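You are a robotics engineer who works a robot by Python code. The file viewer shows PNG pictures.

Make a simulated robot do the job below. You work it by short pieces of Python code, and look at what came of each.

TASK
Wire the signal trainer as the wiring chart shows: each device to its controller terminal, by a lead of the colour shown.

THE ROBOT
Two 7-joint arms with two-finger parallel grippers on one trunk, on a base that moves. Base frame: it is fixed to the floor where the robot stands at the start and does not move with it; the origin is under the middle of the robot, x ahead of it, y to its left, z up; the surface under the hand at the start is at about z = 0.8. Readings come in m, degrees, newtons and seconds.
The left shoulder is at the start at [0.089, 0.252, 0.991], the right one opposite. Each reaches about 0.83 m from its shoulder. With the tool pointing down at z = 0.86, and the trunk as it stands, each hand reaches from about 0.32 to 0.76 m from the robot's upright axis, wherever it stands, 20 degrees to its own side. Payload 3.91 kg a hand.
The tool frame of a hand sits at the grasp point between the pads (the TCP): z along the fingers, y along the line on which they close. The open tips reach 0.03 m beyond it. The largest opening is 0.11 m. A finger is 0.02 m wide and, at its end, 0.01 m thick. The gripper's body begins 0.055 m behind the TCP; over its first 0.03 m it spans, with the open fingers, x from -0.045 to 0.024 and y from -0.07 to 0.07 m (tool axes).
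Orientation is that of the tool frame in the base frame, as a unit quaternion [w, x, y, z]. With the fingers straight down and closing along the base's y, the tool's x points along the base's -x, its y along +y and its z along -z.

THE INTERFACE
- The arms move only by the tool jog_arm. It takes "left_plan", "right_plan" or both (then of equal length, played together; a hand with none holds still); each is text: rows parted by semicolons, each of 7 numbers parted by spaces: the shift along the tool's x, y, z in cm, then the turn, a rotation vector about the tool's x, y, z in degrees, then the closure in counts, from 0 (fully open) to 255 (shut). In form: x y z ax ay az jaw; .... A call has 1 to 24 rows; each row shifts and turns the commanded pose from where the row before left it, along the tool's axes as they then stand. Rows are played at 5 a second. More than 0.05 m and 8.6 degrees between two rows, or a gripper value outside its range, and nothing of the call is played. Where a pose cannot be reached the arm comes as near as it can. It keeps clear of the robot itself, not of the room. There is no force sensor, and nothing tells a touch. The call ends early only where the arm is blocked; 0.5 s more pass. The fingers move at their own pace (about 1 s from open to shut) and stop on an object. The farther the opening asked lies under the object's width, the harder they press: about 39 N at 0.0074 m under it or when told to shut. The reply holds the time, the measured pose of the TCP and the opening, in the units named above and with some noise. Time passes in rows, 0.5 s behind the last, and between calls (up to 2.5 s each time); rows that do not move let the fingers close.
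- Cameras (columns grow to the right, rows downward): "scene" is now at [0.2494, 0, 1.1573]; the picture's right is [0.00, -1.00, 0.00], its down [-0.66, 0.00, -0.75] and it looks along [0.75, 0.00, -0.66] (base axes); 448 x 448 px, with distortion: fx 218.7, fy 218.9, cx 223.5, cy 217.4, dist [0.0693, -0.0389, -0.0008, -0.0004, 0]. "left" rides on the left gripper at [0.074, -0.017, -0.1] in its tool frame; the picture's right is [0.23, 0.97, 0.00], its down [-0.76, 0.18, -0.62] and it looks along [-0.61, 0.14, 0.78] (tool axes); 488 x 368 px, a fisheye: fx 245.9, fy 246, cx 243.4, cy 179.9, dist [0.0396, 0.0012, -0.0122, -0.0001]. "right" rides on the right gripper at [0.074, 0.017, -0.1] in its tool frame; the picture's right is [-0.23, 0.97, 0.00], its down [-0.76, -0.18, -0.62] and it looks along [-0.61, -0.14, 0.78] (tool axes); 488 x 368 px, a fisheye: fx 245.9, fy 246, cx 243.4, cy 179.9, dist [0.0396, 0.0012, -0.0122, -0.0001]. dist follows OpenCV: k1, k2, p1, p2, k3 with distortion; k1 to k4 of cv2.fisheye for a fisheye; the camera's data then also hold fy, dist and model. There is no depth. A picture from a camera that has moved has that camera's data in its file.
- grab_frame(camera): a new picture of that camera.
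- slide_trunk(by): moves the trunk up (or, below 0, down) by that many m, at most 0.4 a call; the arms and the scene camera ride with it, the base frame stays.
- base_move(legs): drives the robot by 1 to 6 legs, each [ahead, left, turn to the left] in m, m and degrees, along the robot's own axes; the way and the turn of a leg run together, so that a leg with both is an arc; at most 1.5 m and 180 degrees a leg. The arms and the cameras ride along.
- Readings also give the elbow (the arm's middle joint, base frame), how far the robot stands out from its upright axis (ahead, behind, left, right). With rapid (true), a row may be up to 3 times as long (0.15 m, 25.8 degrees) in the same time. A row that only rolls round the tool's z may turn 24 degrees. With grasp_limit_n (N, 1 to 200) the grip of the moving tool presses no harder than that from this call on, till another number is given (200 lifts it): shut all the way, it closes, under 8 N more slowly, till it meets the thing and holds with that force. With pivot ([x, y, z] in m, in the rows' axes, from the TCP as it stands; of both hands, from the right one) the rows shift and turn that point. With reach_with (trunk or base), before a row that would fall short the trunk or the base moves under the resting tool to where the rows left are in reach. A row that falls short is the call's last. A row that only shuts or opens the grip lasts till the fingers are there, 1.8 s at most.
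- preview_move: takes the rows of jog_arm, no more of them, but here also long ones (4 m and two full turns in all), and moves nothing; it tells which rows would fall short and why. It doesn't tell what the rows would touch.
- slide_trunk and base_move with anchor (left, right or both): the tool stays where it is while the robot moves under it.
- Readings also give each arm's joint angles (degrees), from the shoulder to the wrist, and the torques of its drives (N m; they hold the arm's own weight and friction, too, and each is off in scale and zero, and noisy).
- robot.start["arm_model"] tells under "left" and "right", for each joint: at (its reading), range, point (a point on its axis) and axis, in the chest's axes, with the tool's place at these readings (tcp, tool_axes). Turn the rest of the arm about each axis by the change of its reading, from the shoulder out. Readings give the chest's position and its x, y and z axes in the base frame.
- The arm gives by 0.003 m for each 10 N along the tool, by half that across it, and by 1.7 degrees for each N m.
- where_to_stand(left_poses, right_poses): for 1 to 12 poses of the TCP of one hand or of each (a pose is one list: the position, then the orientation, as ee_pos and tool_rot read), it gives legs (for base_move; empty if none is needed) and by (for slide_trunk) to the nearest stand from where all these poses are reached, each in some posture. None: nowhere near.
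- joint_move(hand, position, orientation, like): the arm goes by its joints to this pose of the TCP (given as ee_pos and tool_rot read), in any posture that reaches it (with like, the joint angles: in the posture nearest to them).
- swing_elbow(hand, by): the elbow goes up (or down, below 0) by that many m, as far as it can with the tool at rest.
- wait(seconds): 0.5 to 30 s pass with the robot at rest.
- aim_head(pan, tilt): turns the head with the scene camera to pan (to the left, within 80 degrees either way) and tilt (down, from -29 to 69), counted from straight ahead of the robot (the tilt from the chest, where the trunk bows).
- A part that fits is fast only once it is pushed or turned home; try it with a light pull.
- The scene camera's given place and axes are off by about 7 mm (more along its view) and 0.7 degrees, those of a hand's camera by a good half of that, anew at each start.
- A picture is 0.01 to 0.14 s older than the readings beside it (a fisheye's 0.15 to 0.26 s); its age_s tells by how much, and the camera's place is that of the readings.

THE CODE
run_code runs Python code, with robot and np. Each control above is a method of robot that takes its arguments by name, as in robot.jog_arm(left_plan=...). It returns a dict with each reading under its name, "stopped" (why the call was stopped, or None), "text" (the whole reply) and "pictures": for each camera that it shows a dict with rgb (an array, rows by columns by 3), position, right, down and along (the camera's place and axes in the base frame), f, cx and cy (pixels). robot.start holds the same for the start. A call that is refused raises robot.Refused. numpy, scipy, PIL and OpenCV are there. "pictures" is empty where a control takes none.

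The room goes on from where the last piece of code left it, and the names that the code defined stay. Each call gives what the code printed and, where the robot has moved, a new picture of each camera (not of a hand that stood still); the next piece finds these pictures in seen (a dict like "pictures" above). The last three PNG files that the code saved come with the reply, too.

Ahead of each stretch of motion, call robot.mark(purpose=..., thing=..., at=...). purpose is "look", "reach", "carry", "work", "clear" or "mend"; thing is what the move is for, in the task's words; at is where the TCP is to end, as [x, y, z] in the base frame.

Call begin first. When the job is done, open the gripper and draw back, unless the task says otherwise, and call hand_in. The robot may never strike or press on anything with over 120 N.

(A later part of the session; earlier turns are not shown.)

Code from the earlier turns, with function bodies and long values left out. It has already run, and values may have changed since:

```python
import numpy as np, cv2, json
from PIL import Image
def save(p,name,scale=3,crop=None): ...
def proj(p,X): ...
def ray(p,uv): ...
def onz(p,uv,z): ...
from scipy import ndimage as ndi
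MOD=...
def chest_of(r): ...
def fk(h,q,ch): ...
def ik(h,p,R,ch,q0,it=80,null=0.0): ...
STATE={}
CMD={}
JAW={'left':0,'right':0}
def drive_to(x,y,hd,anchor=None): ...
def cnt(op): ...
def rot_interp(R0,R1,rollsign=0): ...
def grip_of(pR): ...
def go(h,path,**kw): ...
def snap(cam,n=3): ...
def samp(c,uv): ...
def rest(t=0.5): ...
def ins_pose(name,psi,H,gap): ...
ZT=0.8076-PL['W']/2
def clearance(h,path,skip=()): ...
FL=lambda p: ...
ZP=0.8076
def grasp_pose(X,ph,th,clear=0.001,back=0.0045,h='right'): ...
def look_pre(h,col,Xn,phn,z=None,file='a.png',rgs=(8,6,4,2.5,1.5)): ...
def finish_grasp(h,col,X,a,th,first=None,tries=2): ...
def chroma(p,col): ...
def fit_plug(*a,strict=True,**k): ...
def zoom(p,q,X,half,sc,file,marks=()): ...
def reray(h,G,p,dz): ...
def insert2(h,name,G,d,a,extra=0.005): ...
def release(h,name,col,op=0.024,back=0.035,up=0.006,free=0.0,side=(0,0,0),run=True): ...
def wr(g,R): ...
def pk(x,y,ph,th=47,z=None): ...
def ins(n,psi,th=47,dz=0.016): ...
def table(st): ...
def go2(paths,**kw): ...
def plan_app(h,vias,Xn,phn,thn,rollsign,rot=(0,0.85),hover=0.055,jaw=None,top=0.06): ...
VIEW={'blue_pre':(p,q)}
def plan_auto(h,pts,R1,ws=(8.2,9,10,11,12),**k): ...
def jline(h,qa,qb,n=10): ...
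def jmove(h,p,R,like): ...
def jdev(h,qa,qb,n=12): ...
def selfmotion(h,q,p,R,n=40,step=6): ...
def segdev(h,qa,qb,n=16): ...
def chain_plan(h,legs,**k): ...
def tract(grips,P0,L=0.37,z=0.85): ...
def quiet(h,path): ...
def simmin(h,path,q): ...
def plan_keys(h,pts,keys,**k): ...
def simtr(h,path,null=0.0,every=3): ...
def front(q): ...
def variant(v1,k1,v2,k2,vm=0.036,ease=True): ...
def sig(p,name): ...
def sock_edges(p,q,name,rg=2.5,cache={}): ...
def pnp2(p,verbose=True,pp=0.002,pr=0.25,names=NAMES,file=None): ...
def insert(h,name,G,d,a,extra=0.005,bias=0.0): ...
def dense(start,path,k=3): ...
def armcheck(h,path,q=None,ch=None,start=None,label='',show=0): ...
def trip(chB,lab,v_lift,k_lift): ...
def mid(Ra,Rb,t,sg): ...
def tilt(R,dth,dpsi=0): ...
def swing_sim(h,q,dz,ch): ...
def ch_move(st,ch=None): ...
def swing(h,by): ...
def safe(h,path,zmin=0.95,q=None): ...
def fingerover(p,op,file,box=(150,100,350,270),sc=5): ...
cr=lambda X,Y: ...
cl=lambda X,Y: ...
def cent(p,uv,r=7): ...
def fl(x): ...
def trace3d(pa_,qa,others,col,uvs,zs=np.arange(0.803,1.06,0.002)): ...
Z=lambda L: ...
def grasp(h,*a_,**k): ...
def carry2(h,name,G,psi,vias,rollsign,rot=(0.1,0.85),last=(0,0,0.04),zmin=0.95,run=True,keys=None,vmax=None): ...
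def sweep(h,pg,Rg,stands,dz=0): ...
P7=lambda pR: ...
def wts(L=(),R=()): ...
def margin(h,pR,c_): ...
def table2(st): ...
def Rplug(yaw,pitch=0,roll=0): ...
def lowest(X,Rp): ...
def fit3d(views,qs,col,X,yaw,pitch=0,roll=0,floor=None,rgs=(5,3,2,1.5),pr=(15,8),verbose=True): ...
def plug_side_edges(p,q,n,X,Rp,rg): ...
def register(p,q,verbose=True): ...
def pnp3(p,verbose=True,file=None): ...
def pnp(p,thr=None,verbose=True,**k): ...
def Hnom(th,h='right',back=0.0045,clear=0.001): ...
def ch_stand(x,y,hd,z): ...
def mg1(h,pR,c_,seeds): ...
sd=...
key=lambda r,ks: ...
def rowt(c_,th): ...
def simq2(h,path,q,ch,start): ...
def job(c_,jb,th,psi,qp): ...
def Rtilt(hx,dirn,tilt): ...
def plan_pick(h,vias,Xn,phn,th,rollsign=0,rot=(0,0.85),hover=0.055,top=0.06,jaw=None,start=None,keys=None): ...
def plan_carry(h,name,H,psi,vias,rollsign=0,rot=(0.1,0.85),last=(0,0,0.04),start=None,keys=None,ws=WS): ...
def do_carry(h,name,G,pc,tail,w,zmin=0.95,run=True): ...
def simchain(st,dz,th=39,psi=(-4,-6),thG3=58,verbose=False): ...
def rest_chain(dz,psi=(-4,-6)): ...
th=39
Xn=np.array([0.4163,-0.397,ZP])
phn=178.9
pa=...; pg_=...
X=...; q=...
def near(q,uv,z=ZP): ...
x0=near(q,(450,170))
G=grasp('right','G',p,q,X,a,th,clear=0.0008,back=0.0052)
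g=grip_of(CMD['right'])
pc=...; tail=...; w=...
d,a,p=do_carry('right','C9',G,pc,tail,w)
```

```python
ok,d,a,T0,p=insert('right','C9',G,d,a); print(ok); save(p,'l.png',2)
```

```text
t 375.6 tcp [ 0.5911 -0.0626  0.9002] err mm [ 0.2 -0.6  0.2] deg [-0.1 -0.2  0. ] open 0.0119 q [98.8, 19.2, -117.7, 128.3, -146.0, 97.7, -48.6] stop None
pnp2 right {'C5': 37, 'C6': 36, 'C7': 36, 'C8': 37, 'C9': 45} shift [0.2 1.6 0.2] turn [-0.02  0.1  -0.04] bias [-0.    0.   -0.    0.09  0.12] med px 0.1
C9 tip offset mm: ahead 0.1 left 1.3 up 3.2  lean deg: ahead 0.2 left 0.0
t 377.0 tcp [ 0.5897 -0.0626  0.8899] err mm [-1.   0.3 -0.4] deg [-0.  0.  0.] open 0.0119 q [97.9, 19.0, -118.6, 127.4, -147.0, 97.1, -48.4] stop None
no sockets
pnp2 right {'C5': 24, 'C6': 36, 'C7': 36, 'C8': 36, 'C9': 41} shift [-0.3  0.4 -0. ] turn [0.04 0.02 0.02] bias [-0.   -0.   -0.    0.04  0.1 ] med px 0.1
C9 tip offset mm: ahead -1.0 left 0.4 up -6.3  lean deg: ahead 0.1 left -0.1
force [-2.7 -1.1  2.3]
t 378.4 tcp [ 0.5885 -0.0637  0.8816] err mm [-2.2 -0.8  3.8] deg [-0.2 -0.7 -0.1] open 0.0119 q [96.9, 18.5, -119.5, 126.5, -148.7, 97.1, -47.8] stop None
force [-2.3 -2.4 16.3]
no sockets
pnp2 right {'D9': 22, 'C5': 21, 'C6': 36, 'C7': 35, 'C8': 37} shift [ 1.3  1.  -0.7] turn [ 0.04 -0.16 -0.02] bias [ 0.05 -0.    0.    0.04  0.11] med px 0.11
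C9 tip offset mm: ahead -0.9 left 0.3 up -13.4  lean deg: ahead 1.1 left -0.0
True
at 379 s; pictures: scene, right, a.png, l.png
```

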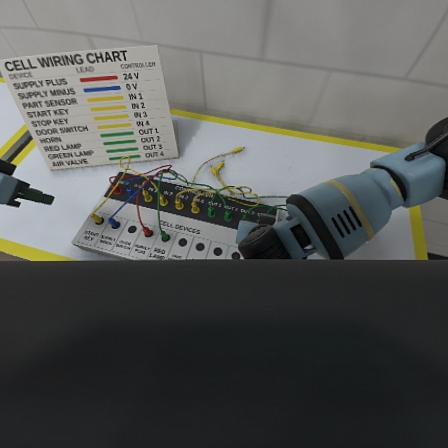

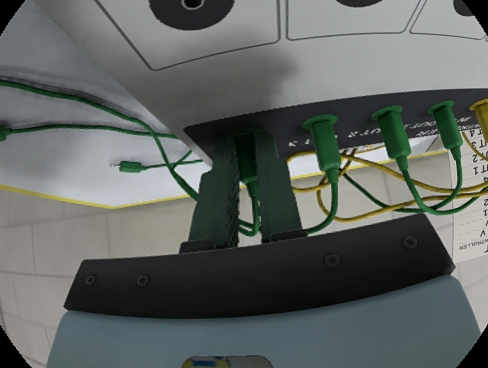

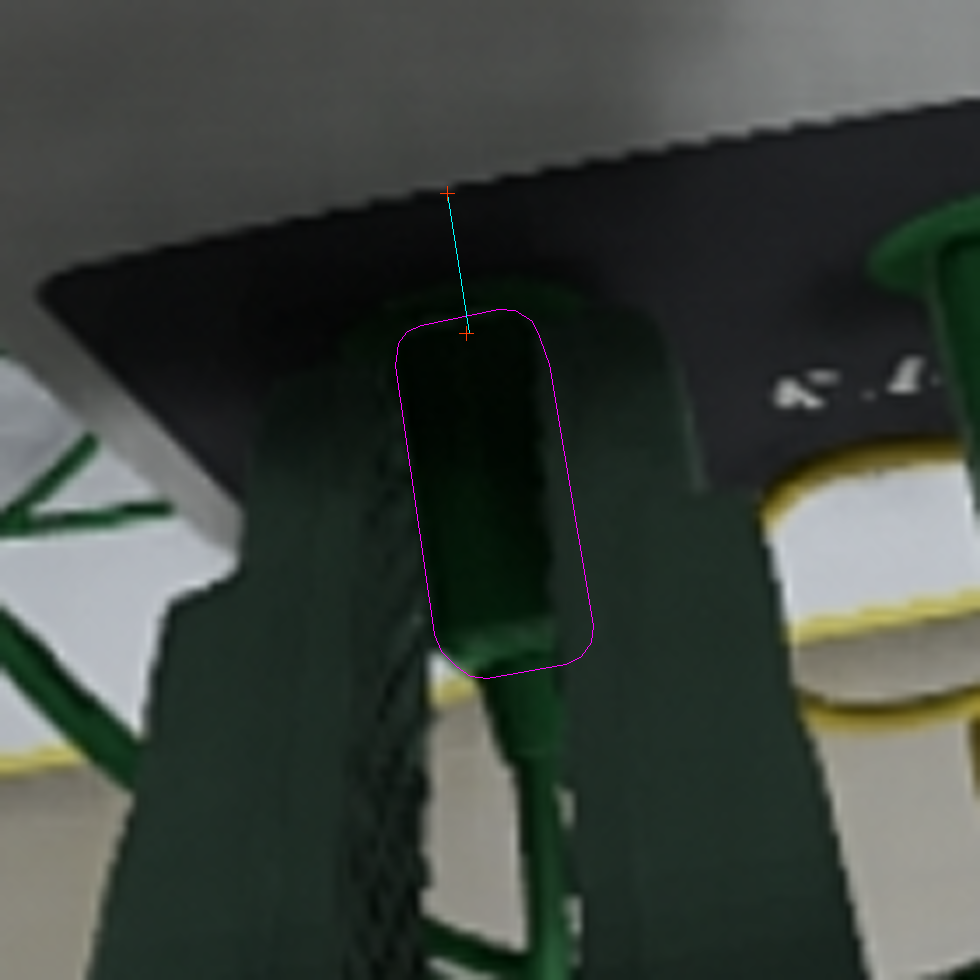

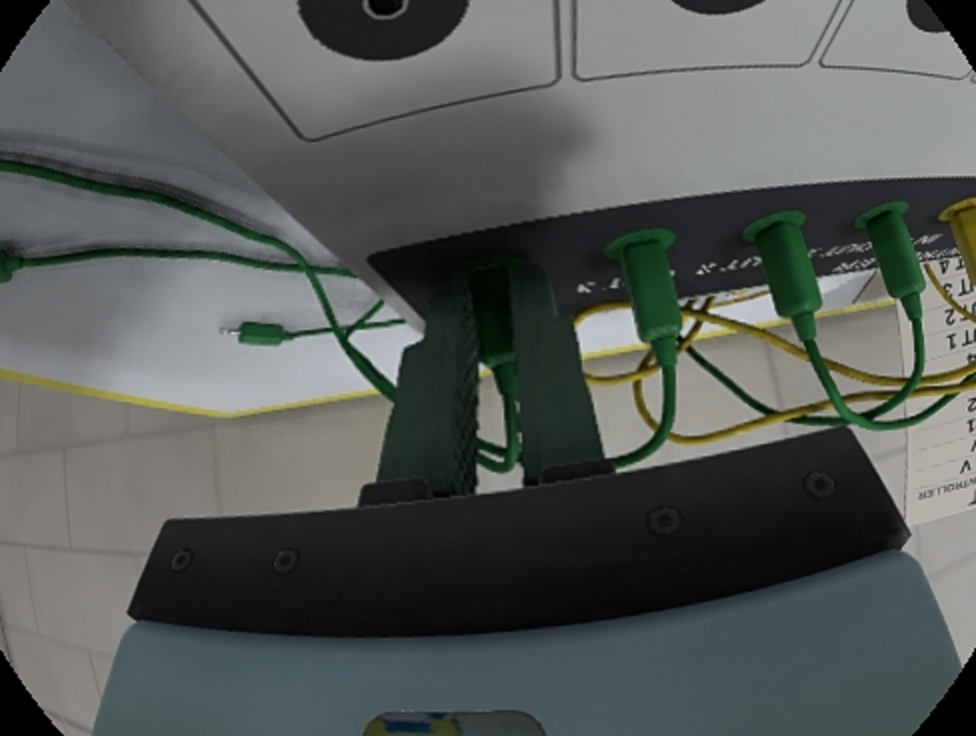

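```python
rows=release('right','C9','G',op=0.022,back=0.04,run=False); armcheck('right',rows); clearance('right',rows[1:],skip=('C9',))
if safe('right',rows): release('right','C9','G',op=0.022,back=0.04)
rest(); pr_=snap('right',5); save(pr_,'r.png',2); pS=snap('scene',5); VIEW['c9_rel']=pr_; VIEW['c9_scene']=pS
qS,_=pnp(pS); zoom(pS,qS,np.array([0.78,0.1,0.83]),48,10,'a.png'); pl_=snap('left',5); ql,_=pnp(pl_); zoom(pl_,ql,np.array([0.72,0.12,0.87]),70,7,'b.png');
```

```text
preview 4 rows: every row is in reach
 right rows 4 err 0.0 max q2 19.0 min elbow z 1.14 margins [ 71  41  27  11  15  12 124] end [  99   18 -116  133 -144  103  -46]
clear mm: finger-box 1@0, finger-plug 11@0
check: elbow z 1.143 margin 11.4 end [  99   18 -116  133 -144  103  -46] every row is in reach
preview 4 rows: every row is in reach
t 380.5 tcp [ 0.5638 -0.0602  0.9176] err mm [-1.9  0.6 -0.1] deg [-0.2  0.  -0.1] open 0.0217 q [101.7, 16.0, -118.4, 132.9, -141.8, 101.1, -43.0] stop None
pnp2 scene {'D0': 38, 'D1': 40, 'D2': 48, 'D3': 42, 'D4': 43, 'D5': 48, 'D6': 48, 'D7': 48, 'D8': 18, 'C0': 32, 'C1': 27, 'C2': 39, 'C3': 40, 'C4': 39, 'C5': 40, 'C6': 41, 'C7': 41, 'C8': 20} shift [ 1.1 -0.2 -0.3] turn [0.04 0.1  0.01] bias [0.04 0.03 0.01 0.14 0.04] med px 0.09
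pnp2 left {'D0': 34, 'D1': 38, 'D2': 48, 'D3': 38, 'D4': 39, 'D5': 48, 'C0': 37, 'C1': 36, 'C2': 38, 'C3': 37, 'C4': 35, 'C5': 38, 'C6': 36, 'C7': 30} shift [ 0.8 -2.3  0.1] turn [-0.02 -0.12  0.06] bias [0.02 0.   0.15 0.05 0.09] med px 0.11
at 381 s; pictures: scene, right, r.png, a.png, b.png
```

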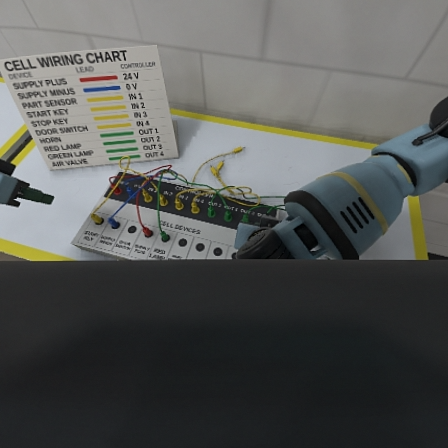

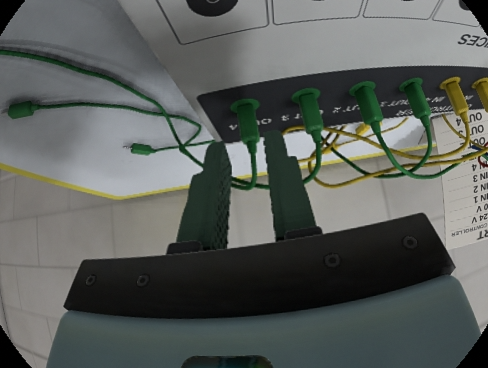

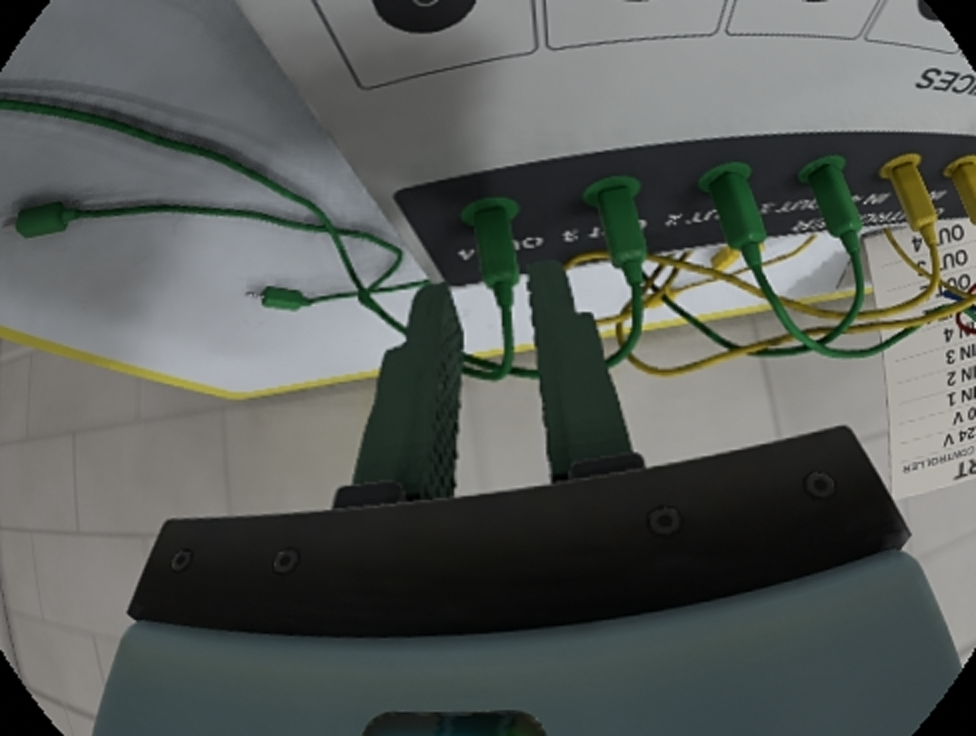

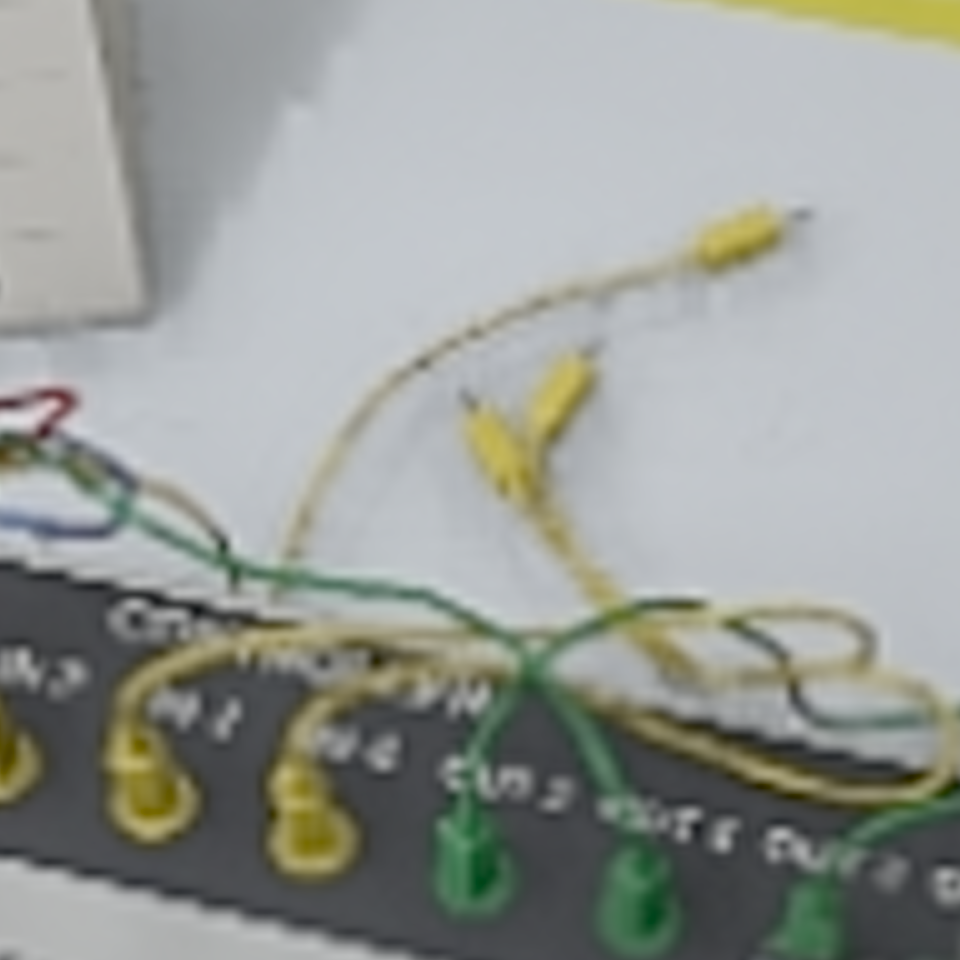

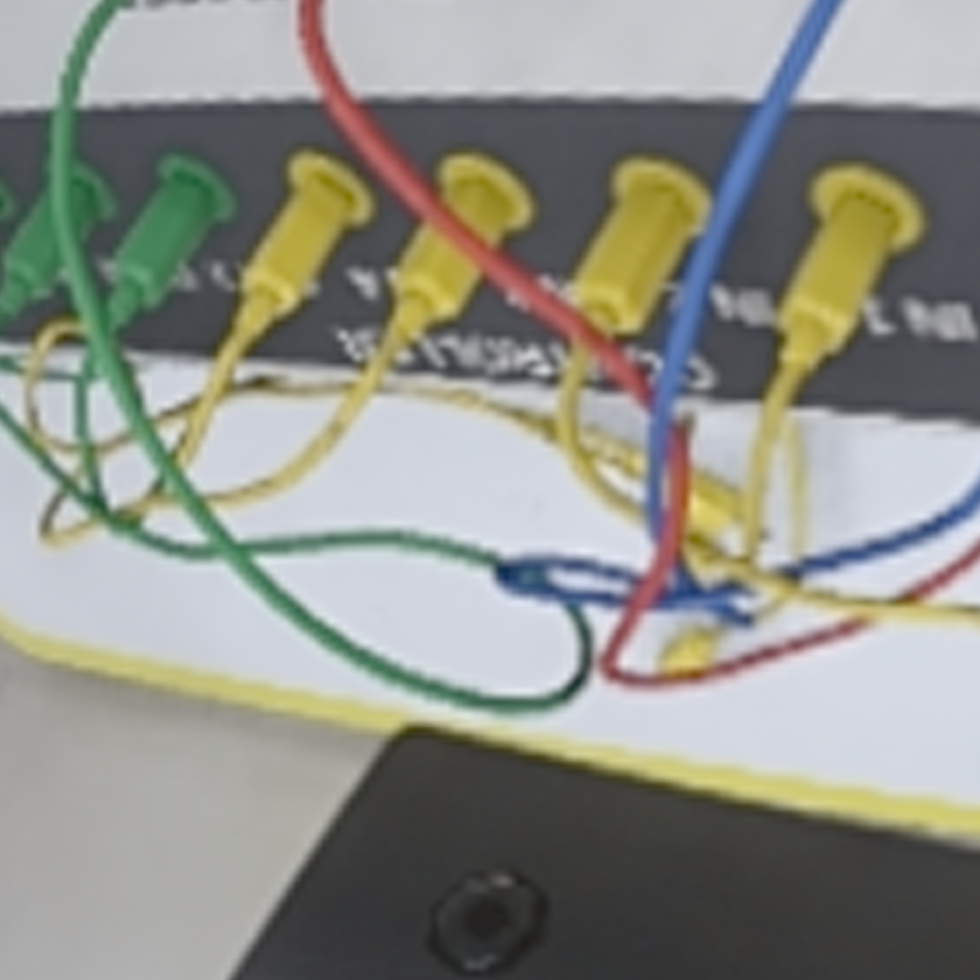

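```python
qr,_=pnp(pr_); x0=near(qr,(20,110)); print(x0)
for ph in (220,250,280):
    r=fit_plug([pr_],'G',x0[0],x0[1],ph,z=ZP,qs=[qr],strict=False); print('G2a',r[0],r[1],r[2],len(r[3][0][0]))
for nm,X0,a0 in (('A',(0.812,0.101),28),('B',(0.84,0.083),-20),('Y2b',(0.915,0.03),-45)):
    try: print(nm); fit3d([pS],[qS],'Y',np.array([*X0,ZP]),a0,0,floor=ZT,pr=(8,3))
    except Exception as e: print(e)
print(VIEW.keys())
pv=VIEW['blueb_pre']; pv=pv[0] if isinstance(pv,(tuple,list)) else pv; save(pv,'b.png',2); qv,_=pnp(pv); zoom(pv,qv,np.array([0.79,0.06,0.82]),70,7,'a.png');
```

```text
no sockets
pnp2 right {'D9': 18, 'C4': 21, 'C5': 36, 'C6': 36, 'C7': 35, 'C8': 37, 'C9': 37} shift [ 0.4  1.7 -0.3] turn [-0.02 -0.17 -0.12] bias [ 0.04 -0.   -0.    0.07  0.12] med px 0.09
[ 0.5425 -0.2751  0.8076]
G2a [ 0.5426 -0.2737  0.8076] 241.5662163011138 0.10017059634379102 47
G2a [ 0.5426 -0.2737  0.8076] 241.56674498389884 0.10016513249291857 47
G2a [ 0.5426 -0.2737  0.8076] 241.5639649277379 0.1001760040445288 47
A
fit3d [0.8097 0.1001 0.8076] yaw,pitch,roll [35.9 -0.  -0.4] sd [2.2 1.2 1.7 4.4 7.6 3. ] n [21] rms 0.29 lowest 0.8013 bias [0.05]
B
fit3d [0.8363 0.0841 0.8082] yaw,pitch,roll [-17.9   2.8   0.7] sd [1.3 0.7 1.7 4.4 8.1 3.1] n [23] rms 0.16 lowest 0.8013 bias [0.16]
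Y2b
fit3d [0.9145 0.0331 0.8084] yaw,pitch,roll [-49.6   4.2  -0.1] sd [1.5 0.8 1.5 6.6 7.1 3. ] n [25] rms 0.14 lowest 0.8013 bias [0.12]
dict_keys(['blue_pre', 'blue_up', 'red_pre', 'blueb_pre', 'c9_rel', 'c9_scene'])
pnp2 left {'D4': 20, 'D6': 48, 'D7': 48, 'D8': 48, 'C4': 25, 'C5': 38, 'C6': 38, 'C7': 37, 'C8': 25} shift [ 0.2 -0.9 -0.2] turn [-0.1  -0.01 -0.02] bias [ 0.11 -0.   -0.    0.08  0.17] med px 0.08
at 381 s; pictures: b.png, a.png
```

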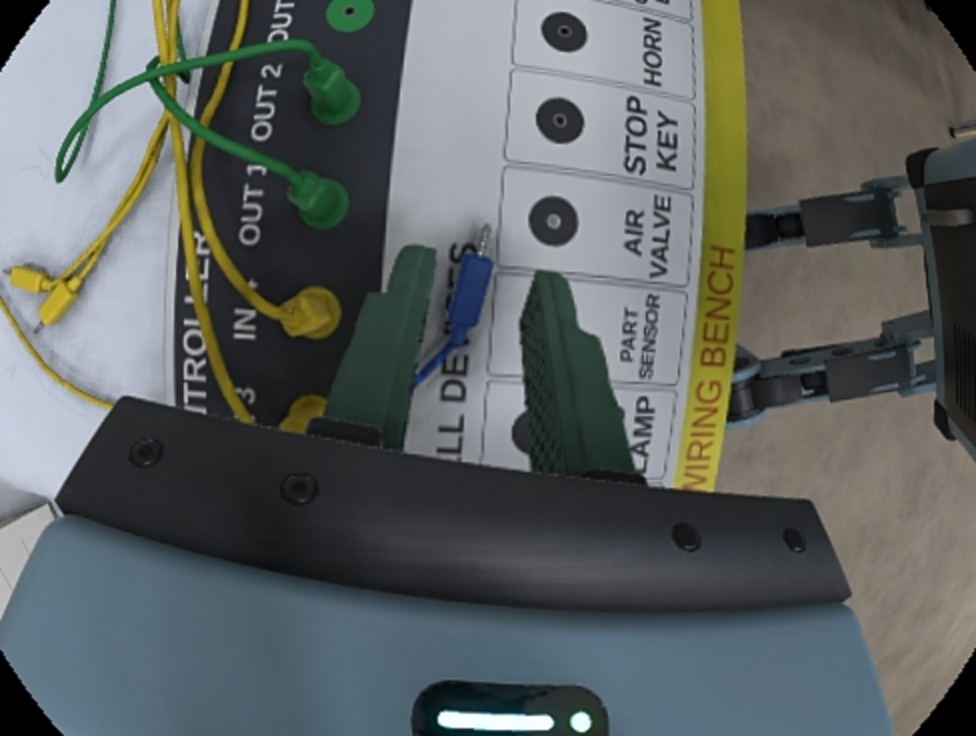

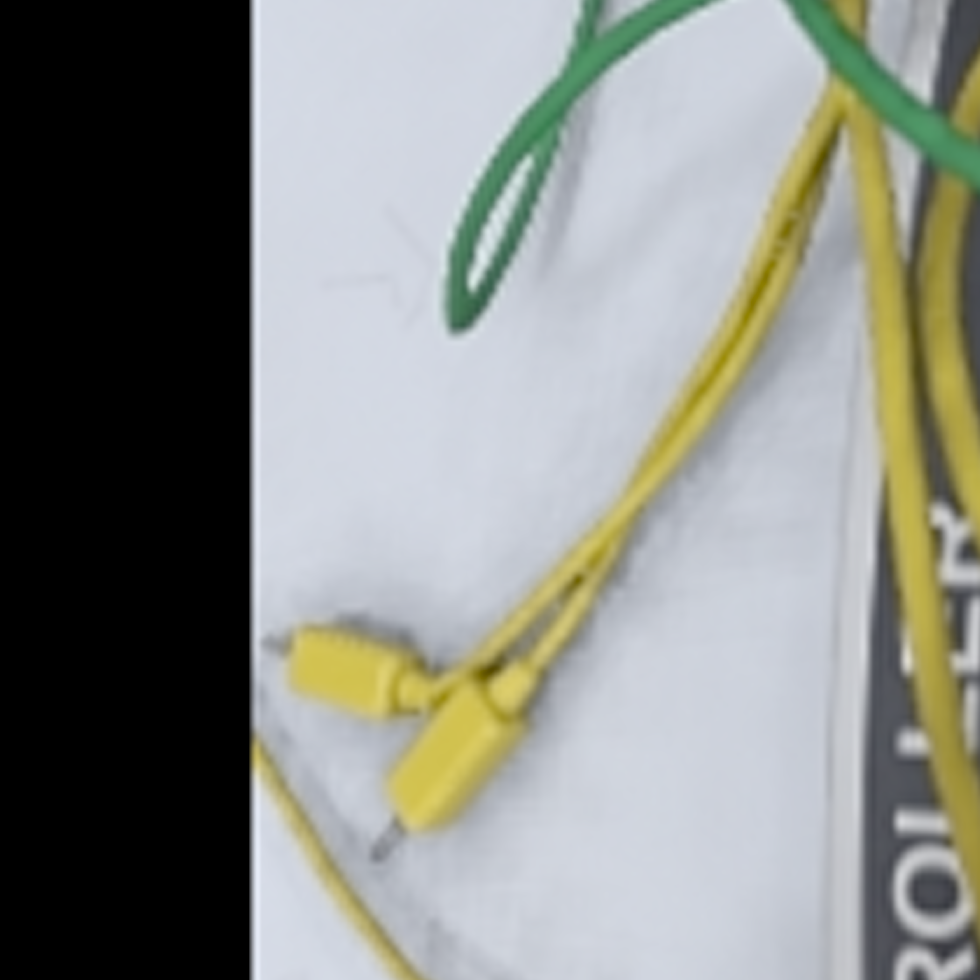

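```python
YP={'A':((0.810,0.100),33),'B':((0.836,0.084),-18),'Y2b':((0.9145,0.033),-48)}
sdLP=[[110,20,-80,60,100,-90,-60],[110,20,-80,60,100,-90,-130],[90,20,-80,60,60,-80,-100]]; sdLI=[[100,30,-90,125,100,-60,20],[100,30,-90,125,140,-90,30],[70,70,-70,125,40,-50,60]]
def ltab(st):
    c_=chest_of(STATE) if st is None else ch_stand(*st); print(st)
    for th in (46,54,62):
        s=' '.join('%s:%.0f'%(k,mg1('left',grasp_pose(np.array([*v[0],ZP]),v[1],th,h='left'),c_,sdLP)[0]) for k,v in YP.items())
        for n in ('D2','D5','D7'): s+=' | '+n+' '+' '.join('%.0f'%mg1('left',ins_pose(n,psi,Hnom(th,'left'),0.009),c_,sdLI)[0] for psi in (-25,-7,10,25))
        print('  ',th,s)
for st in [None,(0.18,-0.025,8,1.22),(0.225,-0.04,0,1.22),(0.225,-0.1,0,1.22),(0.2,-0.12,0,1.22)]: ltab(st)
```

```text
None
   46 A:25 B:39 Y2b:-99 | D2 6 1 0 2 | D5 -3 -1 3 9 | D7 3 7 13 15
   54 A:25 B:37 Y2b:-99 | D2 8 2 1 3 | D5 1 1 5 11 | D7 4 8 14 17
   62 A:25 B:29 Y2b:-99 | D2 10 5 3 5 | D5 3 3 7 14 | D7 6 10 17 19
(0.18, -0.025, 8, 1.22)
   46 A:21 B:36 Y2b:-99 | D2 10 5 4 6 | D5 3 3 7 4 | D7 7 10 10 12
   54 A:21 B:33 Y2b:-99 | D2 11 5 4 7 | D5 4 4 8 14 | D7 7 10 17 16
   62 A:21 B:20 Y2b:-99 | D2 13 7 6 8 | D5 6 6 10 16 | D7 8 12 19 19
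(0.225, -0.04, 0, 1.22)
   46 A:29 B:53 Y2b:-99 | D2 1 -39 -54 -40 | D5 -67 -58 -26 1 | D7 -32 -3 6 13
   54 A:33 B:50 Y2b:-99 | D2 3 -23 -39 -27 | D5 -50 -43 -12 4 | D7 -22 1 8 15
   62 A:36 B:41 Y2b:-99 | D2 6 0 -14 -5 | D5 -21 -18 1 7 | D7 0 4 11 19
(0.225, -0.1, 0, 1.22)
   46 A:32 B:52 Y2b:-99 | D2 8 1 -29 -34 | D5 -61 -78 -59 -23 | D7 -68 -47 -9 4
   54 A:35 B:46 Y2b:-99 | D2 10 3 -16 -23 | D5 -39 -58 -41 -11 | D7 -52 -32 1 7
   62 A:38 B:36 Y2b:-99 | D2 13 5 1 -3 | D5 -8 -28 -16 1 | D7 -24 -8 4 10
(0.2, -0.12, 0, 1.22)
   46 A:36 B:50 Y2b:-99 | D2 13 6 1 -1 | D5 -25 -53 -44 -19 | D7 -51 -41 -10 4
   54 A:39 B:40 Y2b:-99 | D2 15 7 2 1 | D5 -8 -38 -31 -6 | D7 -37 -28 0 6
   62 A:41 B:28 Y2b:-99 | D2 18 9 4 3 | D5 2 -12 -9 2 | D7 -11 -6 3 9
at 381 s; pictures: none, as the robot has not moved
```

```python
sdY=[[90,15,-80,40,a,-80,b] for a in (60,120) for b in (-140,-60,60,140)]
for st in [None,(0.225,-0.04,0,1.22),(0.22,-0.07,5,1.22)]:
    c_=chest_of(STATE) if st is None else ch_stand(*st)
    for th in (38,45,52):
        pg=grasp_pose(np.array([0.9145,0.033,ZP]),-48,th,h='left'); best=None
        for s_ in sdY:
            q_,e,P=ik('left',*pg,c_,s_,60,0.3); rg=MOD['left']['rg']; m=np.minimum(q_-rg[:,0],rg[:,1]-q_).min() if e<1e-3 else -e*1e3
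            if best is None or m>best[0]: best=(m,q_,P)
        g3=mg1('right',grasp_pose(np.array([0.718,-0.244,ZP]),209,th+8),c_,sd['G3a'])
        print(st,th,'Y2b',round(best[0]),best[1].round(),'sh-wrist',np.linalg.norm(best[2][5]-best[2][1]).round(3),'| G3a th',th+8,round(g3[0]),g3[1].round())
P=fk('left',np.array([90,0,0,2,0,0,0.]),chest_of(STATE))[2]; print('max',np.linalg.norm(P[5]-P[1]),P[1]); P=fk('left',np.array([90,0,0,144,0,0,0.]),chest_of(STATE)); print('min',np.linalg.norm(P[2][5]-P[2][1]),'wrist-tcp',np.linalg.norm(P[0]-P[2][5]))
```

```text
None 38 Y2b -24 [ 74.  -4. -60.  26.  93. -33. 121.] sh-wrist 0.642 | G3a th 46 -23 [  88.   16. -105.   37.  -84.  108. -172.]
None 45 Y2b -28 [ 77.  -5. -65.  24.  87. -37. 131.] sh-wrist 0.642 | G3a th 53 0 [  91.   23. -105.   51.  -83.  101. -172.]
None 52 Y2b -38 [ 81.  -7. -74.  22.  89. -41. 138.] sh-wrist 0.641 | G3a th 60 5 [  92.   29. -103.   62.  -86.   95. -167.]
(0.225, -0.04, 0, 1.22) 38 Y2b 32 [ 61.   9. -33.  51.  62. -44. 135.] sh-wrist 0.604 | G3a th 46 -66 [  86.   -3. -104.   17.  -90.  109. -172.]
(0.225, -0.04, 0, 1.22) 45 Y2b 28 [ 62.   5. -29.  49.  51. -52. 140.] sh-wrist 0.607 | G3a th 53 -15 [  90.    8. -105.   39.  -86.  103. -172.]
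(0.225, -0.04, 0, 1.22) 52 Y2b 26 [ 66.   3. -30.  45.  46. -57. 144.] sh-wrist 0.614 | G3a th 60 2 [  92.   15. -104.   53.  -86.   96. -170.]
(0.22, -0.07, 5, 1.22) 38 Y2b 33 [  86.   10. -103.   36.  -34.   23.  -69.] sh-wrist 0.627 | G3a th 46 -26 [  87.    4. -104.   27.  -85.  109. -172.]
(0.22, -0.07, 5, 1.22) 45 Y2b 30 [ 77.   7. -65.  34.  88. -39. 133.] sh-wrist 0.63 | G3a th 53 2 [  91.   13. -105.   46.  -82.  102. -170.]
(0.22, -0.07, 5, 1.22) 52 Y2b 25 [ 80.   2. -64.  27.  82. -45. 136.] sh-wrist 0.636 | G3a th 60 8 [  92.   19. -104.   58.  -84.   95. -164.]
max 0.640956383419671 [0.2092 0.2294 1.215 ]
min 0.2560325790493027 wrist-tcp 0.18994423498403568
at 381 s; pictures: none, as the robot has not moved
```

```python
sdY2=[[62,5,-29,49,51,-52,140],[86,10,-103,36,-34,23,-69]]
print('forward')
for st in [(0.22,-0.08,5),(0.22,-0.12,5),(0.215,-0.12,2),(0.215,-0.15,4),(0.215,-0.15,0),(0.21,-0.18,3)]:
    c_=ch_stand(*st,1.2213); s=''
    for th in (42,50):
        m=mg1('left',grasp_pose(np.array([0.9145,0.033,ZP]),-48,th,h='left'),c_,sdY2[:1]); s+=' Y2b@%d %.0f q4 %.0f'%(th,m[0],m[1][3] if m[1] is not None else 0)
    for th in (50,55,60):
        m=mg1('right',grasp_pose(np.array([0.718,-0.244,ZP]),209,th),c_,sd['G3a']); s+=' | G3a@%d %.0f q4 %.0f q7 %.0f'%(th,m[0],m[1][3],m[1][6])
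    print(st,s)
sdP=[[70,10,-40,70,60,-50,130],[90,20,-80,60,60,-80,-100],[86,10,-103,60,-34,23,-69]]
sdRI=[[100,0,-130,120,-135,100,-30],[110,-10,-130,120,-120,80,-20]]
out=[]
for x in (0.09,0.12,0.15):
  for y in (-0.1,-0.06,-0.02):
    for hd in (-4,3,10):
        c_=ch_stand(x,y,hd,1.2213); r={}
        for k in ('A','B'): r[k]=mg1('left',grasp_pose(np.array([*YP[k][0],ZP]),YP[k][1],54,h='left'),c_,sdLP[:1]+sdP[:1])[0]
        for n,th_ in (('D2',54),('D5',48),('D7',54)): r[n]=max(mg1('left',ins_pose(n,psi,Hnom(th_,'left'),0.02),c_,sdLI[:2])[0] for psi in (-15,5))
        for n,th_ in (('D8',55),('D6',42),('D9',40)): r[n]=max(mg1('right',ins_pose(n,psi,Hnom(th_),0.02),c_,sdRI[:1])[0] for psi in (-8,8))
        out.append(((x,y,hd),r))
for st,r in sorted(out,key=lambda o:-min(o[1].values()))[:12]: print(st,{k:int(v) for k,v in r.items()})
```

```text
forward
(0.22, -0.08, 5)  Y2b@42 24 q4 35 Y2b@50 22 q4 30 | G3a@50 -6 q4 37 q7 -172 | G3a@55 4 q4 48 q7 -168 | G3a@60 8 q4 57 q7 -164
(0.22, -0.12, 5)  Y2b@42 27 q4 35 Y2b@50 25 q4 31 | G3a@50 -13 q4 26 q7 -172 | G3a@55 4 q4 41 q7 -168 | G3a@60 9 q4 52 q7 -163
(0.215, -0.12, 2)  Y2b@42 30 q4 41 Y2b@50 29 q4 38 | G3a@50 -52 q4 27 q7 -172 | G3a@55 -14 q4 27 q7 -172 | G3a@60 4 q4 42 q7 -168
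(0.215, -0.15, 4)  Y2b@42 30 q4 33 Y2b@50 27 q4 29 | G3a@50 -52 q4 22 q7 -172 | G3a@55 -7 q4 25 q7 -172 | G3a@60 6 q4 41 q7 -166
(0.215, -0.15, 0)  Y2b@42 35 q4 45 Y2b@50 33 q4 43 | G3a@50 -44 q4 30 q7 -171 | G3a@55 -43 q4 27 q7 -172 | G3a@60 -6 q4 27 q7 -172
(0.21, -0.18, 3)  Y2b@42 28 q4 30 Y2b@50 24 q4 26 | G3a@50 -39 q4 29 q7 -166 | G3a@55 -42 q4 24 q7 -170 | G3a@60 -4 q4 23 q7 -172
(0.12, -0.02, 3) {'A': 14, 'B': 15, 'D2': 11, 'D5': 9, 'D7': 11, 'D8': 11, 'D6': 15, 'D9': 17}
(0.09, -0.02, -4) {'A': 22, 'B': 15, 'D2': 11, 'D5': 9, 'D7': 11, 'D8': 11, 'D6': 12, 'D9': 26}
(0.15, -0.06, 10) {'A': 16, 'B': 12, 'D2': 14, 'D5': 7, 'D7': 12, 'D8': 11, 'D6': 12, 'D9': 16}
(0.12, -0.06, 3) {'A': 23, 'B': 13, 'D2': 14, 'D5': 7, 'D7': 11, 'D8': 13, 'D6': 10, 'D9': 21}
(0.15, -0.02, 10) {'A': 6, 'B': 14, 'D2': 11, 'D5': 10, 'D7': 12, 'D8': 9, 'D6': 16, 'D9': 10}
(0.09, -0.06, -4) {'A': 30, 'B': 13, 'D2': 14, 'D5': 7, 'D7': 10, 'D8': 10, 'D6': 6, 'D9': 19}
(0.09, -0.1, 3) {'A': 8, 'B': 8, 'D2': 22, 'D5': 11, 'D7': 13, 'D8': 12, 'D6': 6, 'D9': 23}
(0.15, -0.1, 10) {'A': 22, 'B': 8, 'D2': 17, 'D5': 6, 'D7': 9, 'D8': 8, 'D6': 7, 'D9': 16}
(0.15, -0.02, 3) {'A': 23, 'B': 30, 'D2': 7, 'D5': 5, 'D7': 8, 'D8': 12, 'D6': 12, 'D9': 14}
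(0.12, -0.02, -4) {'A': 30, 'B': 31, 'D2': 7, 'D5': 5, 'D7': 7, 'D8': 8, 'D6': 11, 'D9': 22}
(0.12, -0.1, 3) {'A': 29, 'B': 11, 'D2': 17, 'D5': 6, 'D7': 9, 'D8': 9, 'D6': 5, 'D9': 23}
(0.15, -0.06, 3) {'A': 30, 'B': 28, 'D2': 9, 'D5': 2, 'D7': 8, 'D8': 10, 'D6': 8, 'D9': 18}
at 381 s; pictures: none, as the robot has not moved
```

```python
def carve(views,col,box,step=0.003,thr=10):
    xs=np.arange(*box[0],step); ys=np.arange(*box[1],step); zs=np.arange(*box[2],step); W=np.stack(np.meshgrid(xs,ys,zs,indexing='ij'),-1).reshape(-1,3); cnt_=np.zeros(len(W)); 
    for p_,q_ in views:
        c=ndi.maximum_filter(chroma(p_,col),2); u=proj(q_,W); fr=((W-q_['position'])@q_['along'])>0.02; ins_=fr&(u[:,0]>1)&(u[:,0]<c.shape[1]-2)&(u[:,1]>1)&(u[:,1]<c.shape[0]-2)
        cnt_+=ins_&(samp(c,u)>thr)
    return W[cnt_>=len(views)]
save(pl_,'l.png',2); save(pS,'s.png',5,crop=(70,130,290,265))
for col in 'YRBG':
    W=carve([(pS,qS),(pl_,ql)],col,((0.54,0.78),(0.05,0.42),(0.9,1.0)),thr=14)
    print(col,len(W))
    if len(W):
        for x0_ in np.arange(0.54,0.78,0.03):
            m=(W[:,0]>=x0_)&(W[:,0]<x0_+0.03)
            if m.any(): print('   x %.2f'%x0_,'n',m.sum(),'z med %.3f max %.3f'%(np.median(W[m,2]),W[m,2].max()),'y %.2f..%.2f'%(W[m,1].min(),W[m,1].max()))
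```

```text
Y 11136
   x 0.54 n 477 z med 0.957 max 0.999 y 0.21..0.33
   x 0.57 n 1642 z med 0.948 max 0.999 y 0.11..0.33
   x 0.60 n 2862 z med 0.930 max 0.990 y 0.09..0.34
   x 0.63 n 2295 z med 0.924 max 0.978 y 0.05..0.34
   x 0.66 n 1984 z med 0.924 max 0.969 y 0.05..0.34
   x 0.69 n 1219 z med 0.939 max 0.960 y 0.06..0.34
   x 0.72 n 481 z med 0.930 max 0.945 y 0.05..0.33
   x 0.75 n 176 z med 0.918 max 0.930 y 0.06..0.10
R 11068
   x 0.54 n 434 z med 0.951 max 0.999 y 0.21..0.33
   x 0.57 n 1457 z med 0.945 max 0.999 y 0.11..0.33
   x 0.60 n 2605 z med 0.930 max 0.990 y 0.09..0.31
   x 0.63 n 2289 z med 0.936 max 0.978 y 0.05..0.34
   x 0.66 n 2319 z med 0.921 max 0.969 y 0.05..0.35
   x 0.69 n 1432 z med 0.924 max 0.960 y 0.06..0.33
   x 0.72 n 484 z med 0.921 max 0.942 y 0.05..0.32
   x 0.75 n 48 z med 0.918 max 0.924 y 0.06..0.07
B 5078
   x 0.54 n 170 z med 0.990 max 0.996 y 0.22..0.31
   x 0.57 n 813 z med 0.969 max 0.993 y 0.22..0.31
   x 0.60 n 1335 z med 0.951 max 0.984 y 0.21..0.28
   x 0.63 n 1236 z med 0.939 max 0.966 y 0.16..0.31
   x 0.66 n 1391 z med 0.918 max 0.951 y 0.17..0.31
   x 0.69 n 133 z med 0.903 max 0.930 y 0.18..0.26
G 2227
   x 0.54 n 226 z med 0.933 max 0.963 y 0.17..0.19
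   x 0.57 n 220 z med 0.942 max 0.966 y 0.07..0.19
   x 0.60 n 259 z med 0.918 max 0.963 y 0.06..0.20
   x 0.63 n 405 z med 0.921 max 0.960 y 0.05..0.21
   x 0.66 n 622 z med 0.921 max 0.954 y 0.05..0.19
   x 0.69 n 1 z med 0.909 max 0.909 y 0.17..0.17
   x 0.72 n 54 z med 0.912 max 0.936 y 0.38..0.39
   x 0.75 n 440 z med 0.915 max 0.936 y 0.37..0.41
at 381 s; pictures: l.png, s.png
```

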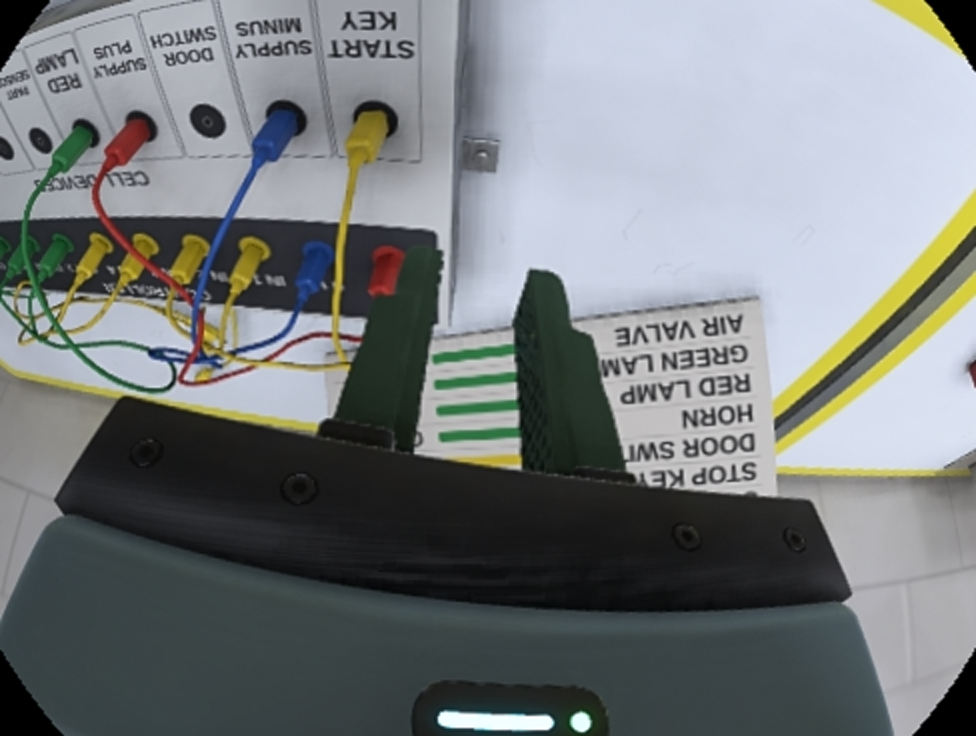

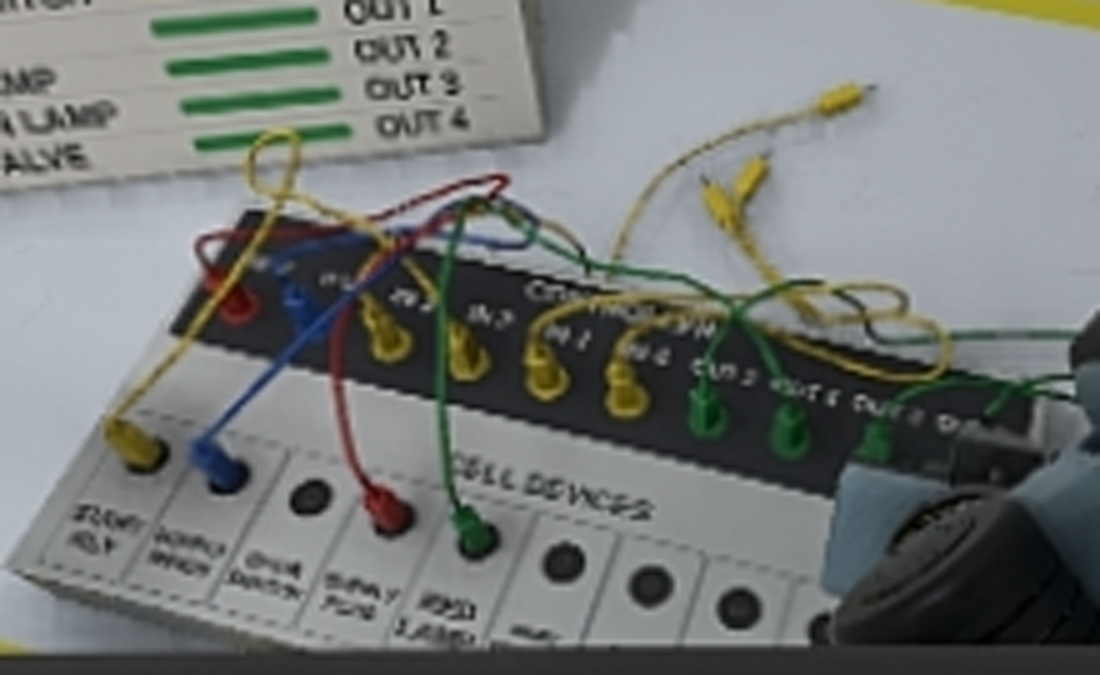

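```python
def tri2(qa,ua,qb,ub):
    a_=ray(qa,np.array([ua],float))[0]; b_=ray(qb,np.array([ub],float))[0]; t=np.linalg.lstsq(np.c_[a_,-b_],qb['position']-qa['position'],rcond=None)[0]
    A_=qa['position']+a_*t[0]; B_=qb['position']+b_*t[1]; return ((A_+B_)/2).round(3),round(np.linalg.norm(A_-B_)*1e3,1)
print('G4 apex',tri2(ql,(175/2,378/2),qS,(70+468/5,130+203/5)),'red apex',tri2(ql,(180/2,382/2),qS,(70+505/5,130+180/5)))
stF=(0.224,-0.06,3.5); cF,TF,RzF=ch_move(stF); curL=(TF(CMD['left'][0]),RzF@CMD['left'][1]); qL=np.array(STATE['left_joint angles']); print(grip_of(curL))
XY2=np.array([0.9145,0.033,ZP])
for th in (50,):
  for rs in (1,-1):
    pa,pg_,w=plan_pick('left',[(0.66,0.29,1.04),(0.80,0.14,1.02)],XY2,-48,th,rollsign=rs,rot=(0.05,0.92),start=curL,top=0.05,hover=0.05)
    print('roll',rot_interp(curL[1],pg_[1],rs)[1]); q1=armcheck('left',pa+[pg_],q=qL,ch=cF,start=curL,label='rs %d w %.1f'%(rs,w),show=3); clearance('left',pa+[pg_])
```

```text
G4 apex (array([0.691, 0.205, 0.931]), np.float64(0.6)) red apex (array([0.713, 0.192, 0.924]), np.float64(3.4))
[0.6077 0.3653 0.965 ]
roll 205.00083533069338
    2 [0.64 0.32 1.02] [ 76.  80. -53. 124.  83. -77.   2.] [0.31 0.52 1.19]
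    5 [0.67 0.28 1.04] [ 80.  70. -53. 120.  81. -81. -23.] [0.36 0.5  1.17]
    8 [0.72 0.22 1.04] [ 83.  58. -57. 114.  77. -80. -49.] [0.41 0.48 1.15]
    11 [0.77 0.17 1.03] [ 85.  48. -60. 104.  74. -77. -78.] [0.46 0.44 1.14]
    14 [0.82 0.12 1.01] [  87.   39.  -64.   93.   73.  -71. -109.] [0.5  0.4  1.13]
    17 [0.87 0.07 0.98] [  88.   28.  -68.   77.   73.  -63. -143.] [0.53 0.34 1.13]
    20 [0.91 0.04 0.93] [  90.   19.  -77.   60.   81.  -50. -172.] [0.55 0.29 1.12]
    23 [0.92 0.03 0.86] [  86.   15.  -84.   49.   90.  -40. -172.] [0.55 0.27 1.1 ]
rs 1 w 10.0 left rows 25 err 0.152 max q2 87.0 min elbow z 1.07 margins [78 32 62 19 73 34  0] end [  81    9  -79   38   91  -38 -172]
clear mm: finger-table 1@24, body-table 43@24
roll -154.99916466930662
    2 [0.64 0.32 1.02] [ 75.  80. -53. 124.  83. -77.  32.] [0.31 0.52 1.19]
    5 [0.67 0.27 1.04] [ 79.  69. -52. 120.  81. -81.  59.] [0.36 0.5  1.16]
    8 [0.72 0.22 1.03] [ 80.  56. -53. 113.  76. -82.  85.] [0.42 0.47 1.14]
    11 [0.78 0.16 1.03] [ 81.  44. -54. 102.  71. -80. 107.] [0.47 0.42 1.12]
    14 [0.83 0.11 1.01] [ 81.  33. -54.  90.  66. -76. 126.] [0.51 0.37 1.1 ]
    17 [0.89 0.06 0.97] [ 79.  20. -53.  71.  62. -69. 141.] [0.53 0.3  1.08]
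    20 [0.92 0.03 0.91] [ 77.  11. -49.  56.  62. -60. 153.] [0.54 0.25 1.06]
    23 [0.92 0.03 0.81] [ 72.   5. -48.  37.  65. -48. 140.] [0.53 0.22 1.04]
rs -1 w 8.2 left rows 24 err 0.0 max q2 87.0 min elbow z 1.04 margins [89 28 89 20 81 33 19] end [ 72   5 -48  37  65 -48 140]
clear mm: finger-table 1@23, body-table 43@23
at 381 s; pictures: none, as the robot has not moved
```

```python
pgL=grasp_pose(XY2,-48,50,h='left')
robot.mark(purpose='reach',thing='free plugs of the yellow lead in IN 1 and the green lead in OUT 1',at=FL(pgL[0]))
r=drive_to(*stF)
for h in ('left','right'): print(h,grip_of(CMD[h]).round(3),STATE[h+'_joint angles'])
print(STATE['chest position'])
XG3=np.array([0.718,-0.244,ZP]); g=grip_of(CMD['right'])
for th in (55,59):
    paR,pgR,w=plan_pick('right',[g+[0.01,-0.035,0.035]],XG3,209,th,top=0.04,rot=(0.02,0.95),hover=0.05); armcheck('right',paR+[pgR],show=3,label=str(th)); clearance('right',paR+[pgR])
paL,pgL,w=plan_pick('left',[(0.66,0.29,1.04),(0.80,0.14,1.02)],XY2,-48,50,rollsign=-1,rot=(0.05,0.92),top=0.05,hover=0.05); armcheck('left',paL+[pgL],label=str(w))
```

```text
base [0.228, -0.062, 3.7] None
left [0.608 0.365 0.964] [67.7, 88.3, -58.8, 124.0, 79.9, -64.3, 13.8]
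right [ 0.594 -0.127  0.896] [101.7, 16.0, -118.4, 132.9, -141.7, 101.2, -43.0]
[0.243, -0.0595, 1.2201]
    2 [ 0.61 -0.16  0.93] [ 111.   26. -111.  132. -119.   92.  -66.] [ 0.6  -0.41  1.22]
    5 [ 0.66 -0.21  0.92] [ 112.   32. -110.  113.  -98.   85. -106.] [ 0.58 -0.45  1.23]
    8 [ 0.71 -0.24  0.91] [ 107.   27. -110.   82.  -82.   93. -144.] [ 0.6  -0.41  1.21]
    11 [ 0.72 -0.24  0.86] [  99.   17. -110.   58.  -76.  101. -166.] [ 0.6  -0.36  1.16]
55 right rows 13 err 0.0 max q2 32.0 min elbow z 1.13 margins [57 37 30  9 24 14  2] end [  94   14 -111   49  -78   97 -170]
clear mm: finger-table 1@12, finger-plug 44@0
    2 [ 0.61 -0.16  0.93] [ 111.   26. -112.  133. -120.   91.  -65.] [ 0.6  -0.41  1.22]
    5 [ 0.66 -0.21  0.92] [ 113.   33. -111.  114.  -99.   84. -105.] [ 0.58 -0.45  1.23]
    8 [ 0.71 -0.24  0.9 ] [ 108.   29. -110.   85.  -83.   90. -142.] [ 0.59 -0.42  1.21]
    11 [ 0.72 -0.24  0.86] [ 100.   20. -110.   64.  -76.   96. -163.] [ 0.6  -0.38  1.16]
59 right rows 13 err 0.0 max q2 33.0 min elbow z 1.13 margins [57 40 30  9 24 15  6] end [  95   17 -111   56  -78   93 -166]
clear mm: finger-table 1@12, finger-plug 44@0
8.2 left rows 24 err 0.0 max q2 87.0 min elbow z 1.04 margins [89 28 89 20 81 33 19] end [ 73   5 -48  37  65 -48 140]
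at 382 s; pictures: scene, right, left
```

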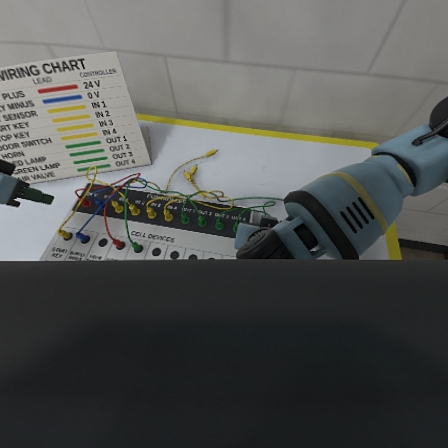

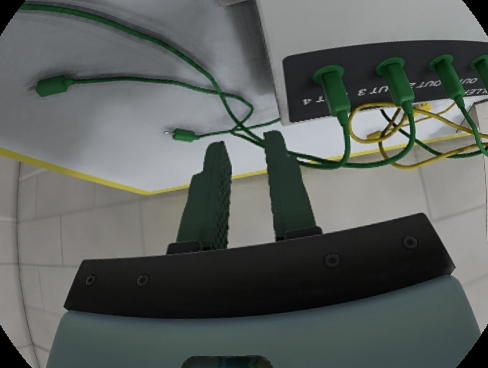

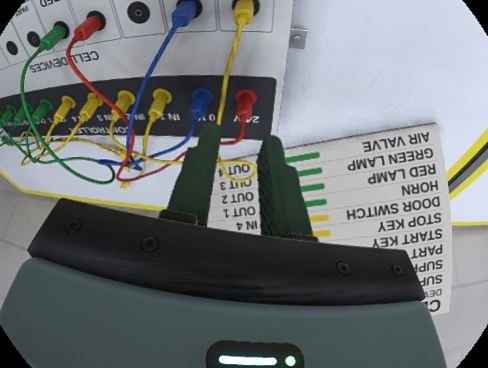

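```python
thR=57; thL=50
paR,pgR,w=plan_pick('right',[g+[0.008,-0.035,0.038]],XG3,209,thR,top=0.04,rot=(0.02,0.95),hover=0.05)
ok=safe('right',paR+[pgR]) and safe('left',paL+[pgL]); clearance('left',paL)
if ok:
    go2({'left':paL,'right':paR}); rest()
    pL=snap('left',5); pR=snap('right',5); qL_,_=pnp(pL,thr=0.95); qR_,_=pnp(pR,thr=0.95); save(pL,'l.png',2); save(pR,'r.png',2)
    XL,AL=fit3d([pL],[qL_],'Y',XY2,-48,0,floor=ZT); XR,AR=fit3d([pR],[qR_],'G',XG3,209,0,floor=ZT)
    a_=zoom(pL,qL_,XL,50,6,'a.png'); b_=zoom(pR,qR_,XR,50,6,'a.png'); Image.fromarray(np.hstack([a_,b_])).save('a.png')
```

```text
check: elbow z 1.129 margin 4.2 end [  94   15 -111   53  -78   95 -168] every row is in reach
check: elbow z 1.042 margin 18.7 end [ 73   5 -48  37  65 -48 140] every row is in reach
clear mm: 
left t 387.4 tcp [0.9012 0.043  0.8807] err mm [-2.7 -2.5 -0.4] q [73.2, 8.8, -49.1, 49.0, 61.9, -54.1, 149.8] stop None
right t 387.4 tcp [ 0.7314 -0.2351  0.882 ] err mm [ 1.1  1.8 -0.3] q [98.3, 18.6, -108.8, 59.7, -77.3, 98.9, -164.6] stop None
no sockets
pnp2 left {'C9': 25} shift [-1.8  1.6  1.2] turn [ 0.02  0.14 -0.17] bias [0.   0.   0.   0.   0.08] med px 0.51
no sockets
no socket edges
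fit3d [0.9139 0.0337 0.8078] yaw,pitch,roll [-56.3  -0.1   4. ] sd [0.1 0.2 0.8 0.3 3.4 1.6] n [111] rms 0.09 lowest 0.8013 bias [0.01]
fit3d [ 0.7174 -0.2451  0.8076] yaw,pitch,roll [209.2   0.1  -0.6] sd [0.1 0.1 0.7 0.3 2.6 1.5] n [112] rms 0.12 lowest 0.8013 bias [0.02]
at 388 s; pictures: scene, right, left, l.png, r.png, a.png
```

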